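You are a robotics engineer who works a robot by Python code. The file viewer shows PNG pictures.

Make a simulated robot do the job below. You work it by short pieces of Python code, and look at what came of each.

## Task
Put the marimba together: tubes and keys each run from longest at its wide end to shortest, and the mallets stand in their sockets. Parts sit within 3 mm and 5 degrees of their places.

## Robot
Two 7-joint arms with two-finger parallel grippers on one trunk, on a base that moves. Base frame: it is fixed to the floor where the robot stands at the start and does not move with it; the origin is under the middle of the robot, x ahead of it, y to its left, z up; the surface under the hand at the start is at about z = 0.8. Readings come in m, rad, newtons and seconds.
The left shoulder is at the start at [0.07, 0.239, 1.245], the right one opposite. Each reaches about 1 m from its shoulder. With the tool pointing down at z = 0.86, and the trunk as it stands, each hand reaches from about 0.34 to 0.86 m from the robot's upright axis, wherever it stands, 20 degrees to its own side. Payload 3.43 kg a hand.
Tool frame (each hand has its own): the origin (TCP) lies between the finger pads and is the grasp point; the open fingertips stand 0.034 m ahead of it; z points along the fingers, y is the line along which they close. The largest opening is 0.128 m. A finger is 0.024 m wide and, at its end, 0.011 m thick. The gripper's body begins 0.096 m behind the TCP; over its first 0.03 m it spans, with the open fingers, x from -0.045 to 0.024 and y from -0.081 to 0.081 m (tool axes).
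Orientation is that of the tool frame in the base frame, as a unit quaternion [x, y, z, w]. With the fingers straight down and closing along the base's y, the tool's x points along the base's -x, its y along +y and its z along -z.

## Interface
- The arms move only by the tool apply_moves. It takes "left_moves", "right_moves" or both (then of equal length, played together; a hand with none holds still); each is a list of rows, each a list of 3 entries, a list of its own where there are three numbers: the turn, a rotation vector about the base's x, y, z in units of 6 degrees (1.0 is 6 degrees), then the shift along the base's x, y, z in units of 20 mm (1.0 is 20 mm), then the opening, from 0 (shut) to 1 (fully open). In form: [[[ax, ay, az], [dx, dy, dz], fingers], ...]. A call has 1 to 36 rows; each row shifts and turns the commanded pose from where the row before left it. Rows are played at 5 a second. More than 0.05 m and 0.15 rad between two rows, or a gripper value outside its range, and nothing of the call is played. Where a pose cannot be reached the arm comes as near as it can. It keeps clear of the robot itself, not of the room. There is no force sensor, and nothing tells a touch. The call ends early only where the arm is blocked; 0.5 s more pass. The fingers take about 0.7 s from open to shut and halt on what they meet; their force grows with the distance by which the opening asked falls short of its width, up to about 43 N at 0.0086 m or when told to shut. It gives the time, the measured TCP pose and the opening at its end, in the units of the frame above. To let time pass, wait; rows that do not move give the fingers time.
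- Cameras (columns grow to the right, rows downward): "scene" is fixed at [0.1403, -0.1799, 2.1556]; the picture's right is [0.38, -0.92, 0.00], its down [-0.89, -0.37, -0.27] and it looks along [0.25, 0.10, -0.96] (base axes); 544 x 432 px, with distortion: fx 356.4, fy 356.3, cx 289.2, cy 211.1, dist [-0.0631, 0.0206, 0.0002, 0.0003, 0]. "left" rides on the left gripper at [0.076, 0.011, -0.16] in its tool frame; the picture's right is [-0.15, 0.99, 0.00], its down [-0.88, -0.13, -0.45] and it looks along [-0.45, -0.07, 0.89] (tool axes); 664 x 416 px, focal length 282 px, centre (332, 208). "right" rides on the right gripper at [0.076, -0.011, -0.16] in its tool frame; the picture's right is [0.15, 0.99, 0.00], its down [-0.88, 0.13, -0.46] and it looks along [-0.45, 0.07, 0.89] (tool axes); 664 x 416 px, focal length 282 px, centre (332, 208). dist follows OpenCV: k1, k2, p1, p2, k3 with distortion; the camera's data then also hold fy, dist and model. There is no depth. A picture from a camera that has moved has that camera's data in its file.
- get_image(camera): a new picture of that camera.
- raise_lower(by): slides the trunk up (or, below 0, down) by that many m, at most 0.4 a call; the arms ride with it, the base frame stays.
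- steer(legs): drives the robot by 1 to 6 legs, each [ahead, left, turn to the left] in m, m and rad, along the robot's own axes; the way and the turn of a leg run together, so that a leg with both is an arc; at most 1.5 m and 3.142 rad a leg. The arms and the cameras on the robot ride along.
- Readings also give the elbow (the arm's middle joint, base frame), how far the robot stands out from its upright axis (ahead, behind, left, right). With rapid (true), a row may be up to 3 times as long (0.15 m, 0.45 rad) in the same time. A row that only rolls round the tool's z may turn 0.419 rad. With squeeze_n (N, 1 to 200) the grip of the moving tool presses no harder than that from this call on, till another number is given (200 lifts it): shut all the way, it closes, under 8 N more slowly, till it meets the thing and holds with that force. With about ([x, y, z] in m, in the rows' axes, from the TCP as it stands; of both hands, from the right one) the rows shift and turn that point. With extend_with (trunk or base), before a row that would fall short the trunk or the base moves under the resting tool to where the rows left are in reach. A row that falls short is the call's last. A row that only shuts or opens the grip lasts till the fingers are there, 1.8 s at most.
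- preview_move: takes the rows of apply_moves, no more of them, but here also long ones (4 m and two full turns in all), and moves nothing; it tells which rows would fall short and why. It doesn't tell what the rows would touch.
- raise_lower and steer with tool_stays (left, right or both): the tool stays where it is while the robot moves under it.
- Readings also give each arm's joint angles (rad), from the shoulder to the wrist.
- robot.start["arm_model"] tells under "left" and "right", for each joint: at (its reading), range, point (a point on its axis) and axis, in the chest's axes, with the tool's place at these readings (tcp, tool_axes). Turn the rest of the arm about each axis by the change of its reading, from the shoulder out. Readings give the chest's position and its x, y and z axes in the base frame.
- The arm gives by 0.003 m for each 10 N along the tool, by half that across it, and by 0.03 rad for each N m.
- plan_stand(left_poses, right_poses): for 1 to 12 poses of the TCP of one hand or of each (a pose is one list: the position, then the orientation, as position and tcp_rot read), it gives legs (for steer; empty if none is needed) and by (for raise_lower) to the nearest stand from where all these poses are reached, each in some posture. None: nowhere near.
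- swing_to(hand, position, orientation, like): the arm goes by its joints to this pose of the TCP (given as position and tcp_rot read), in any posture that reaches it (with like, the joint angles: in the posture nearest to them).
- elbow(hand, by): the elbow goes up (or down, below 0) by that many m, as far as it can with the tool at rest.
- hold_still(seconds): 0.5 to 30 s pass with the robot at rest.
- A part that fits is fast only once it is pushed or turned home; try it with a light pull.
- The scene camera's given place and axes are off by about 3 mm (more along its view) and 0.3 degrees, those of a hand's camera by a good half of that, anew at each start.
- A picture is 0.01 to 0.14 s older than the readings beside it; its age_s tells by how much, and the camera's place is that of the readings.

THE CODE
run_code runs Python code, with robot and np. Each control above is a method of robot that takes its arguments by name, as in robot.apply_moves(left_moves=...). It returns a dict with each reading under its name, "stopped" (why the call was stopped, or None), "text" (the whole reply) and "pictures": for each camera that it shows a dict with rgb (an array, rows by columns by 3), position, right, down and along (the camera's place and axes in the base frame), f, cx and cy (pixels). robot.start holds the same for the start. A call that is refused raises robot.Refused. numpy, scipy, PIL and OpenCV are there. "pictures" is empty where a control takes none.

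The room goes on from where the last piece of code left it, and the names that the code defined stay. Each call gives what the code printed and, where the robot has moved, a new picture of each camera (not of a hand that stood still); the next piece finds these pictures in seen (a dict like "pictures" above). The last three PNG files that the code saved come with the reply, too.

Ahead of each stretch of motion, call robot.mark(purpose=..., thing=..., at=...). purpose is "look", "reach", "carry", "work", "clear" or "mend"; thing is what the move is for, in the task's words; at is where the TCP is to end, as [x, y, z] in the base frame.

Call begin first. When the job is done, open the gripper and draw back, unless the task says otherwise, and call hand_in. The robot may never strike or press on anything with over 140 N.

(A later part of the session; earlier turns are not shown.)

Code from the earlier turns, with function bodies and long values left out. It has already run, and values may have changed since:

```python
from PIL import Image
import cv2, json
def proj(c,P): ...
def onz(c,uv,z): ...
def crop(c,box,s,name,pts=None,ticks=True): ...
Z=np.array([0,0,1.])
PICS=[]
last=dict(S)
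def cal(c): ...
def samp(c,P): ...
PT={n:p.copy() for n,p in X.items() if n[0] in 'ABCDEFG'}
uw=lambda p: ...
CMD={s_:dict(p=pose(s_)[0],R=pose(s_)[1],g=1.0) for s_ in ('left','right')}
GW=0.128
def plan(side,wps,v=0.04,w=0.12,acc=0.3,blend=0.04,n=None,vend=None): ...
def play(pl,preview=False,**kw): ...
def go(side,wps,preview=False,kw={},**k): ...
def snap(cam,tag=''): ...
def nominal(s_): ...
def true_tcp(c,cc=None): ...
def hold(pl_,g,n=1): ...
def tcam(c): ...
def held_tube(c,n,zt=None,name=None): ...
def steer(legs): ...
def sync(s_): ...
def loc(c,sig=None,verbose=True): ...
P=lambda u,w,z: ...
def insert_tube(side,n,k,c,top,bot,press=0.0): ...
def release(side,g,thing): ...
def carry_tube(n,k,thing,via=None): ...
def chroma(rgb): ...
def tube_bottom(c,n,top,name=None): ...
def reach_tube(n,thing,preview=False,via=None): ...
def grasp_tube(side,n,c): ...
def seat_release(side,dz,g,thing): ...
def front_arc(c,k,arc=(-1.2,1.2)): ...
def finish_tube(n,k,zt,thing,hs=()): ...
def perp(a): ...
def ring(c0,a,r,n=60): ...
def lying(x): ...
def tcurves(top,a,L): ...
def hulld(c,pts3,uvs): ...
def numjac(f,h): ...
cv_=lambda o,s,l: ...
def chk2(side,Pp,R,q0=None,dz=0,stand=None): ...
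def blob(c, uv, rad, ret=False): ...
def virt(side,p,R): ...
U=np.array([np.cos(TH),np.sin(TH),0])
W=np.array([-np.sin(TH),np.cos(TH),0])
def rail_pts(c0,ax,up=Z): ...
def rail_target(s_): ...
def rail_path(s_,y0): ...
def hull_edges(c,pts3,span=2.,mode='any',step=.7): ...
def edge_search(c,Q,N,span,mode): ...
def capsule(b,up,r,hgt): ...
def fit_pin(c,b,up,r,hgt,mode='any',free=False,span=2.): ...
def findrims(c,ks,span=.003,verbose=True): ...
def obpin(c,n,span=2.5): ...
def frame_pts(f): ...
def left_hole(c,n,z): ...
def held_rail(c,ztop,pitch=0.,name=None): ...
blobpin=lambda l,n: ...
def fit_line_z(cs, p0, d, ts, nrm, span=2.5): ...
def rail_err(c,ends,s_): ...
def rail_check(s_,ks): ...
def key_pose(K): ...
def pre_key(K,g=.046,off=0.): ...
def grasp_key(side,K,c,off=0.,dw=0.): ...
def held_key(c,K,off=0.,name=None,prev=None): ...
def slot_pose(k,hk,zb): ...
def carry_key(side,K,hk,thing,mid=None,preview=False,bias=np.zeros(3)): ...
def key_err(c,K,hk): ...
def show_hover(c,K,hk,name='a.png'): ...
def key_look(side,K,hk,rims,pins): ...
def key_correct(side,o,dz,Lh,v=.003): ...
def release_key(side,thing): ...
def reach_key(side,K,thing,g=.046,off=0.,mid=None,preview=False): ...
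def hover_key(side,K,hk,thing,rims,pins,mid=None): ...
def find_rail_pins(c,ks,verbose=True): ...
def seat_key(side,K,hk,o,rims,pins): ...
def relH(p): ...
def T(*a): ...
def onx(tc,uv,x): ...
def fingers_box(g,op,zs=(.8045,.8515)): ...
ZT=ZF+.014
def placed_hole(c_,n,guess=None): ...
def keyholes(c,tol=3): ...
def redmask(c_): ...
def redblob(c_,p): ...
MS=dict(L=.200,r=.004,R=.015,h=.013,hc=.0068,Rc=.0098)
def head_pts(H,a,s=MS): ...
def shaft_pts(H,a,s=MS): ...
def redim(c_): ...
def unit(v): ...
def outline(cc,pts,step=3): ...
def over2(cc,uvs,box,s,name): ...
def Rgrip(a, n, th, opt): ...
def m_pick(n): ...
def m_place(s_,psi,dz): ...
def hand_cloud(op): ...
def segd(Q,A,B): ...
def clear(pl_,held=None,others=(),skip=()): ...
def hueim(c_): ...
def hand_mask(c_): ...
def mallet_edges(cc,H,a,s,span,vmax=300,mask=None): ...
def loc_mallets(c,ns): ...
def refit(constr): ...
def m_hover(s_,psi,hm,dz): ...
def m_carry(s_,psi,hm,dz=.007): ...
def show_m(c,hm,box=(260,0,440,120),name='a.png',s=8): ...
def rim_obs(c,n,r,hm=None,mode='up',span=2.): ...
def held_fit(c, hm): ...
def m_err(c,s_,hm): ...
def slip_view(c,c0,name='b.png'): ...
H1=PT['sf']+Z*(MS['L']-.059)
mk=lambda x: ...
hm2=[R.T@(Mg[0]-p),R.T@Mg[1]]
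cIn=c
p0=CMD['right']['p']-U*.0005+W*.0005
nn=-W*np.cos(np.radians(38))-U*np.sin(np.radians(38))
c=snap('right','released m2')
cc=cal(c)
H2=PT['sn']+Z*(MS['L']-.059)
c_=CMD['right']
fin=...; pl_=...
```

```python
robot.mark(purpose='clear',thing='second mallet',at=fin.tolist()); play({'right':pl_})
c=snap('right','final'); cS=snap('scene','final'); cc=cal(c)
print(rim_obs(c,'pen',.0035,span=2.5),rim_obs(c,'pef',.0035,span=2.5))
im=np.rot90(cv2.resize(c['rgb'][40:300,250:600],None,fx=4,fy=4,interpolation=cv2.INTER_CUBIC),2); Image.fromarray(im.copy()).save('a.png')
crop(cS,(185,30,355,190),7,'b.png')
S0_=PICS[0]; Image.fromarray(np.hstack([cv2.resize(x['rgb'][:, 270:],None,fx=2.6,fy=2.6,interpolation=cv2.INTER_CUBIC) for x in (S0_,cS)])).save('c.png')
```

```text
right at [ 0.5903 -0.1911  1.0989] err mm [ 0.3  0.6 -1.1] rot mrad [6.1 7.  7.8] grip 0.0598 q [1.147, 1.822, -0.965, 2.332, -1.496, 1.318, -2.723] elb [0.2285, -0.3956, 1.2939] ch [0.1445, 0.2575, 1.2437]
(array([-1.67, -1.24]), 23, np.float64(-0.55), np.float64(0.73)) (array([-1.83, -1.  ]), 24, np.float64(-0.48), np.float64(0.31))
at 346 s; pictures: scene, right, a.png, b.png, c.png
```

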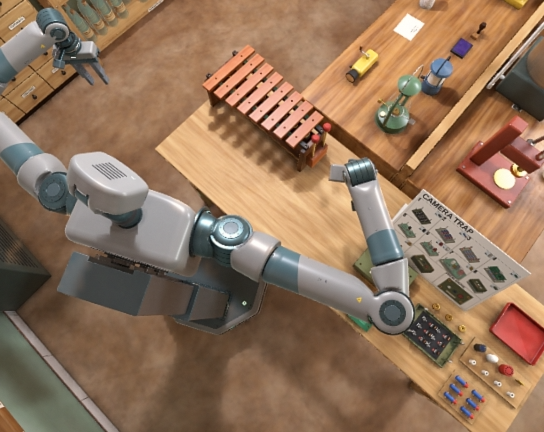

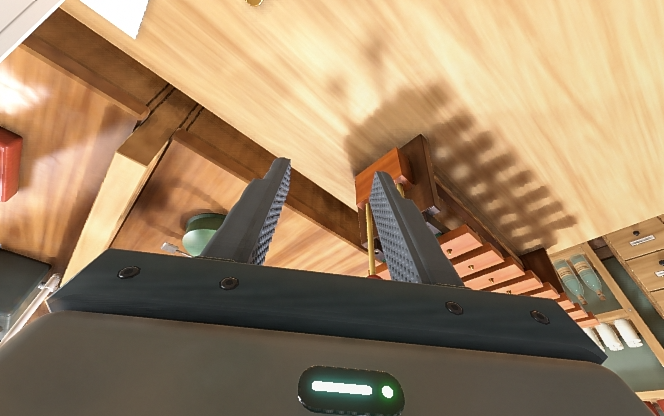

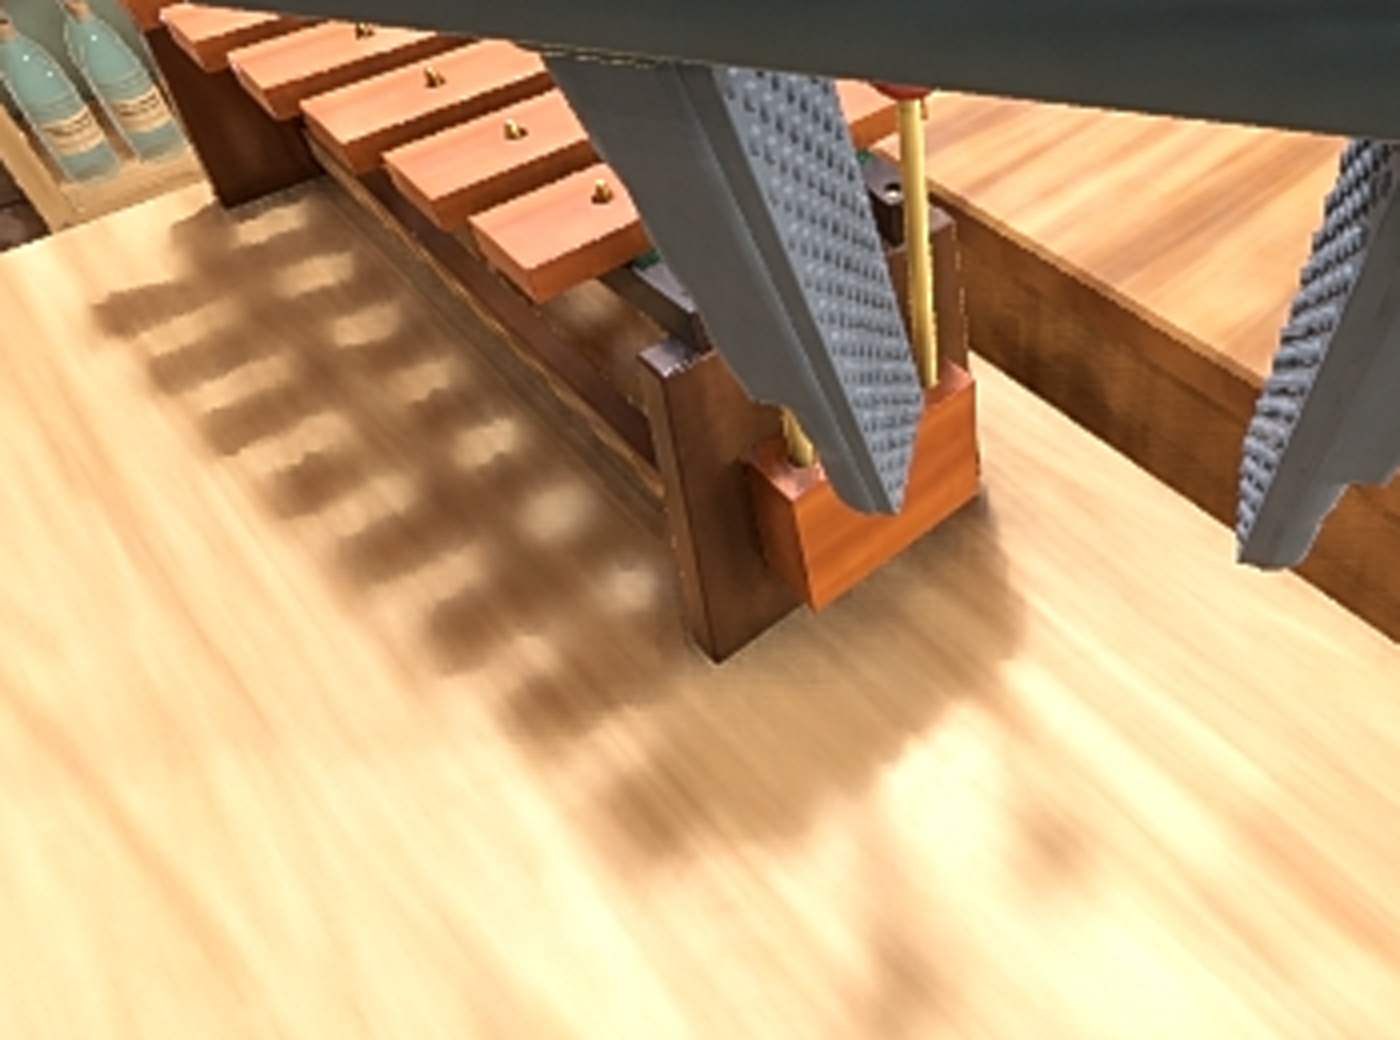

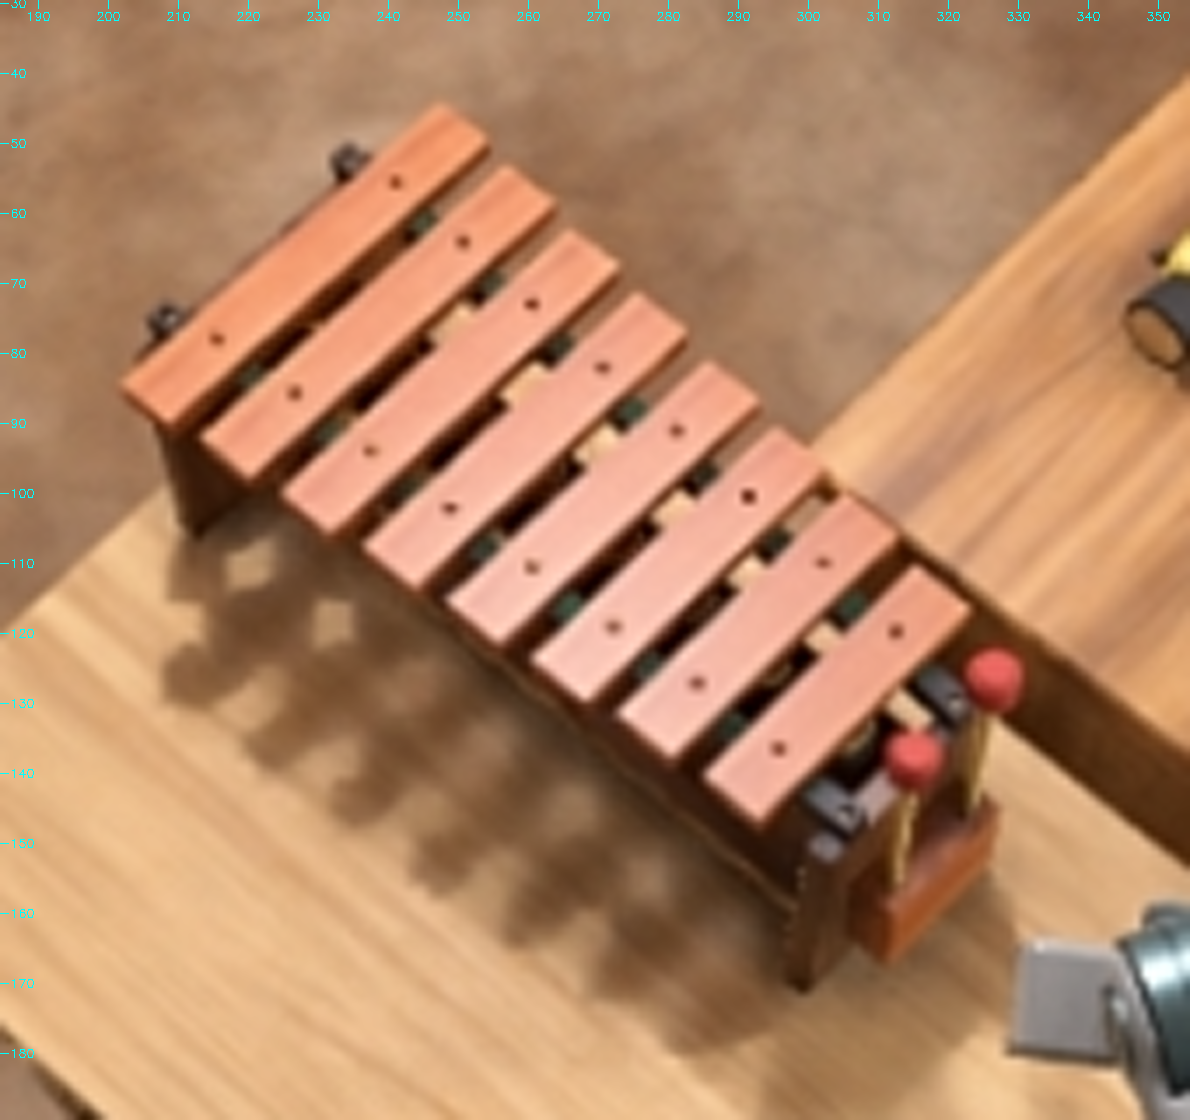

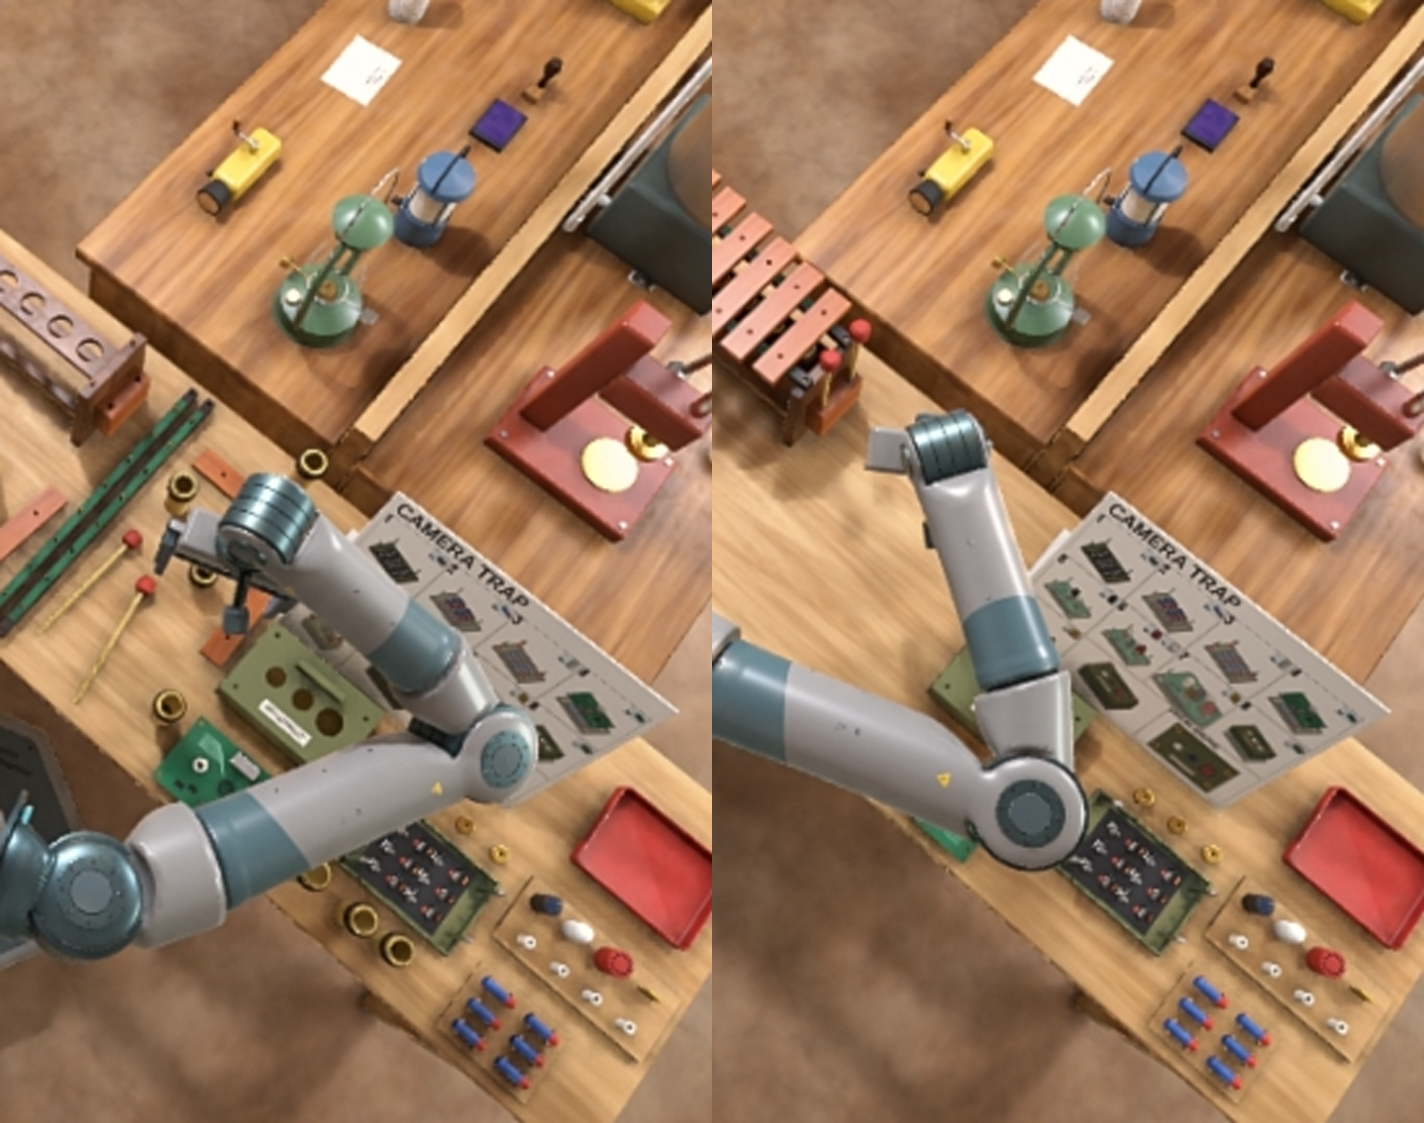

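```python
cc=cal(cIn); cur=[]
for k in range(8):
    A,B=PT['kn%d'%k],PT['kf%d'%k]; d=unit((B-A)*[1,1,0]); s_=np.cross(Z,d); hl=np.linalg.norm(B-A)/.552/2; m=np.r_[((A+B)/2)[:2],ZT]
    cs_=[m+d*a_*hl+s_*b_*.019 for a_,b_ in((-1,-1),(-1,1),(1,1),(1,-1),(-1,-1))]
    cur+=[proj(cc,np.linspace(cs_[0],cs_[1],5)),proj(cc,np.linspace(cs_[3],cs_[4],25))]
over2(cc,cur,(350,110,560,275),6.5,'a.png')
cs=cal(cS)
for nm,H_ in (('far',H1),('near',H2)):
    uv=proj(cs,H_); m_=redmask(cS); n,lab,stt,cen=cv2.connectedComponentsWithStats(m_); i=min(range(1,n),key=lambda i:np.linalg.norm(cen[i]-uv)+(100 if stt[i,4]<15 else 0))
    e=uw(onz(cs,cen[i],H_[2])-H_)[:2]; print(nm,'head off upright mm',np.round(e*1000,1),'lean deg',np.degrees(np.linalg.norm(e)/.2).round(2))
print(last['left_grip_width'],last['right_grip_width'])
```

```text
far head off upright mm [2.2 1.9] lean deg 0.84
near head off upright mm [2.6 1.7] lean deg 0.9
0.0431 0.0598
at 346 s; pictures: a.png
```

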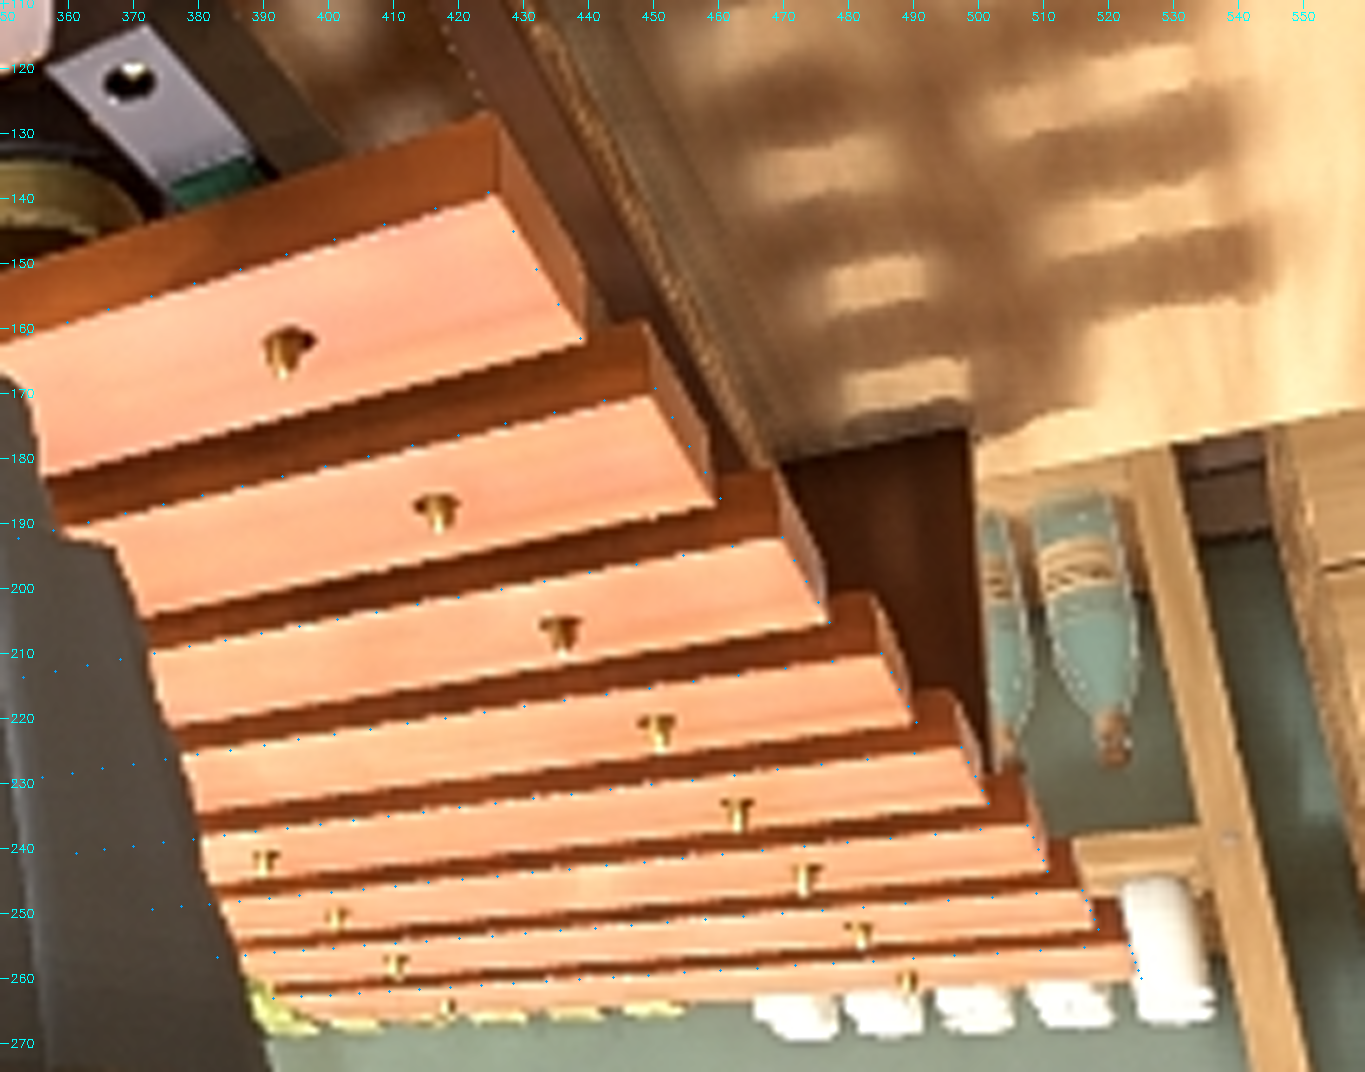

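Request:
hand_in()

```text
Handed in.
```

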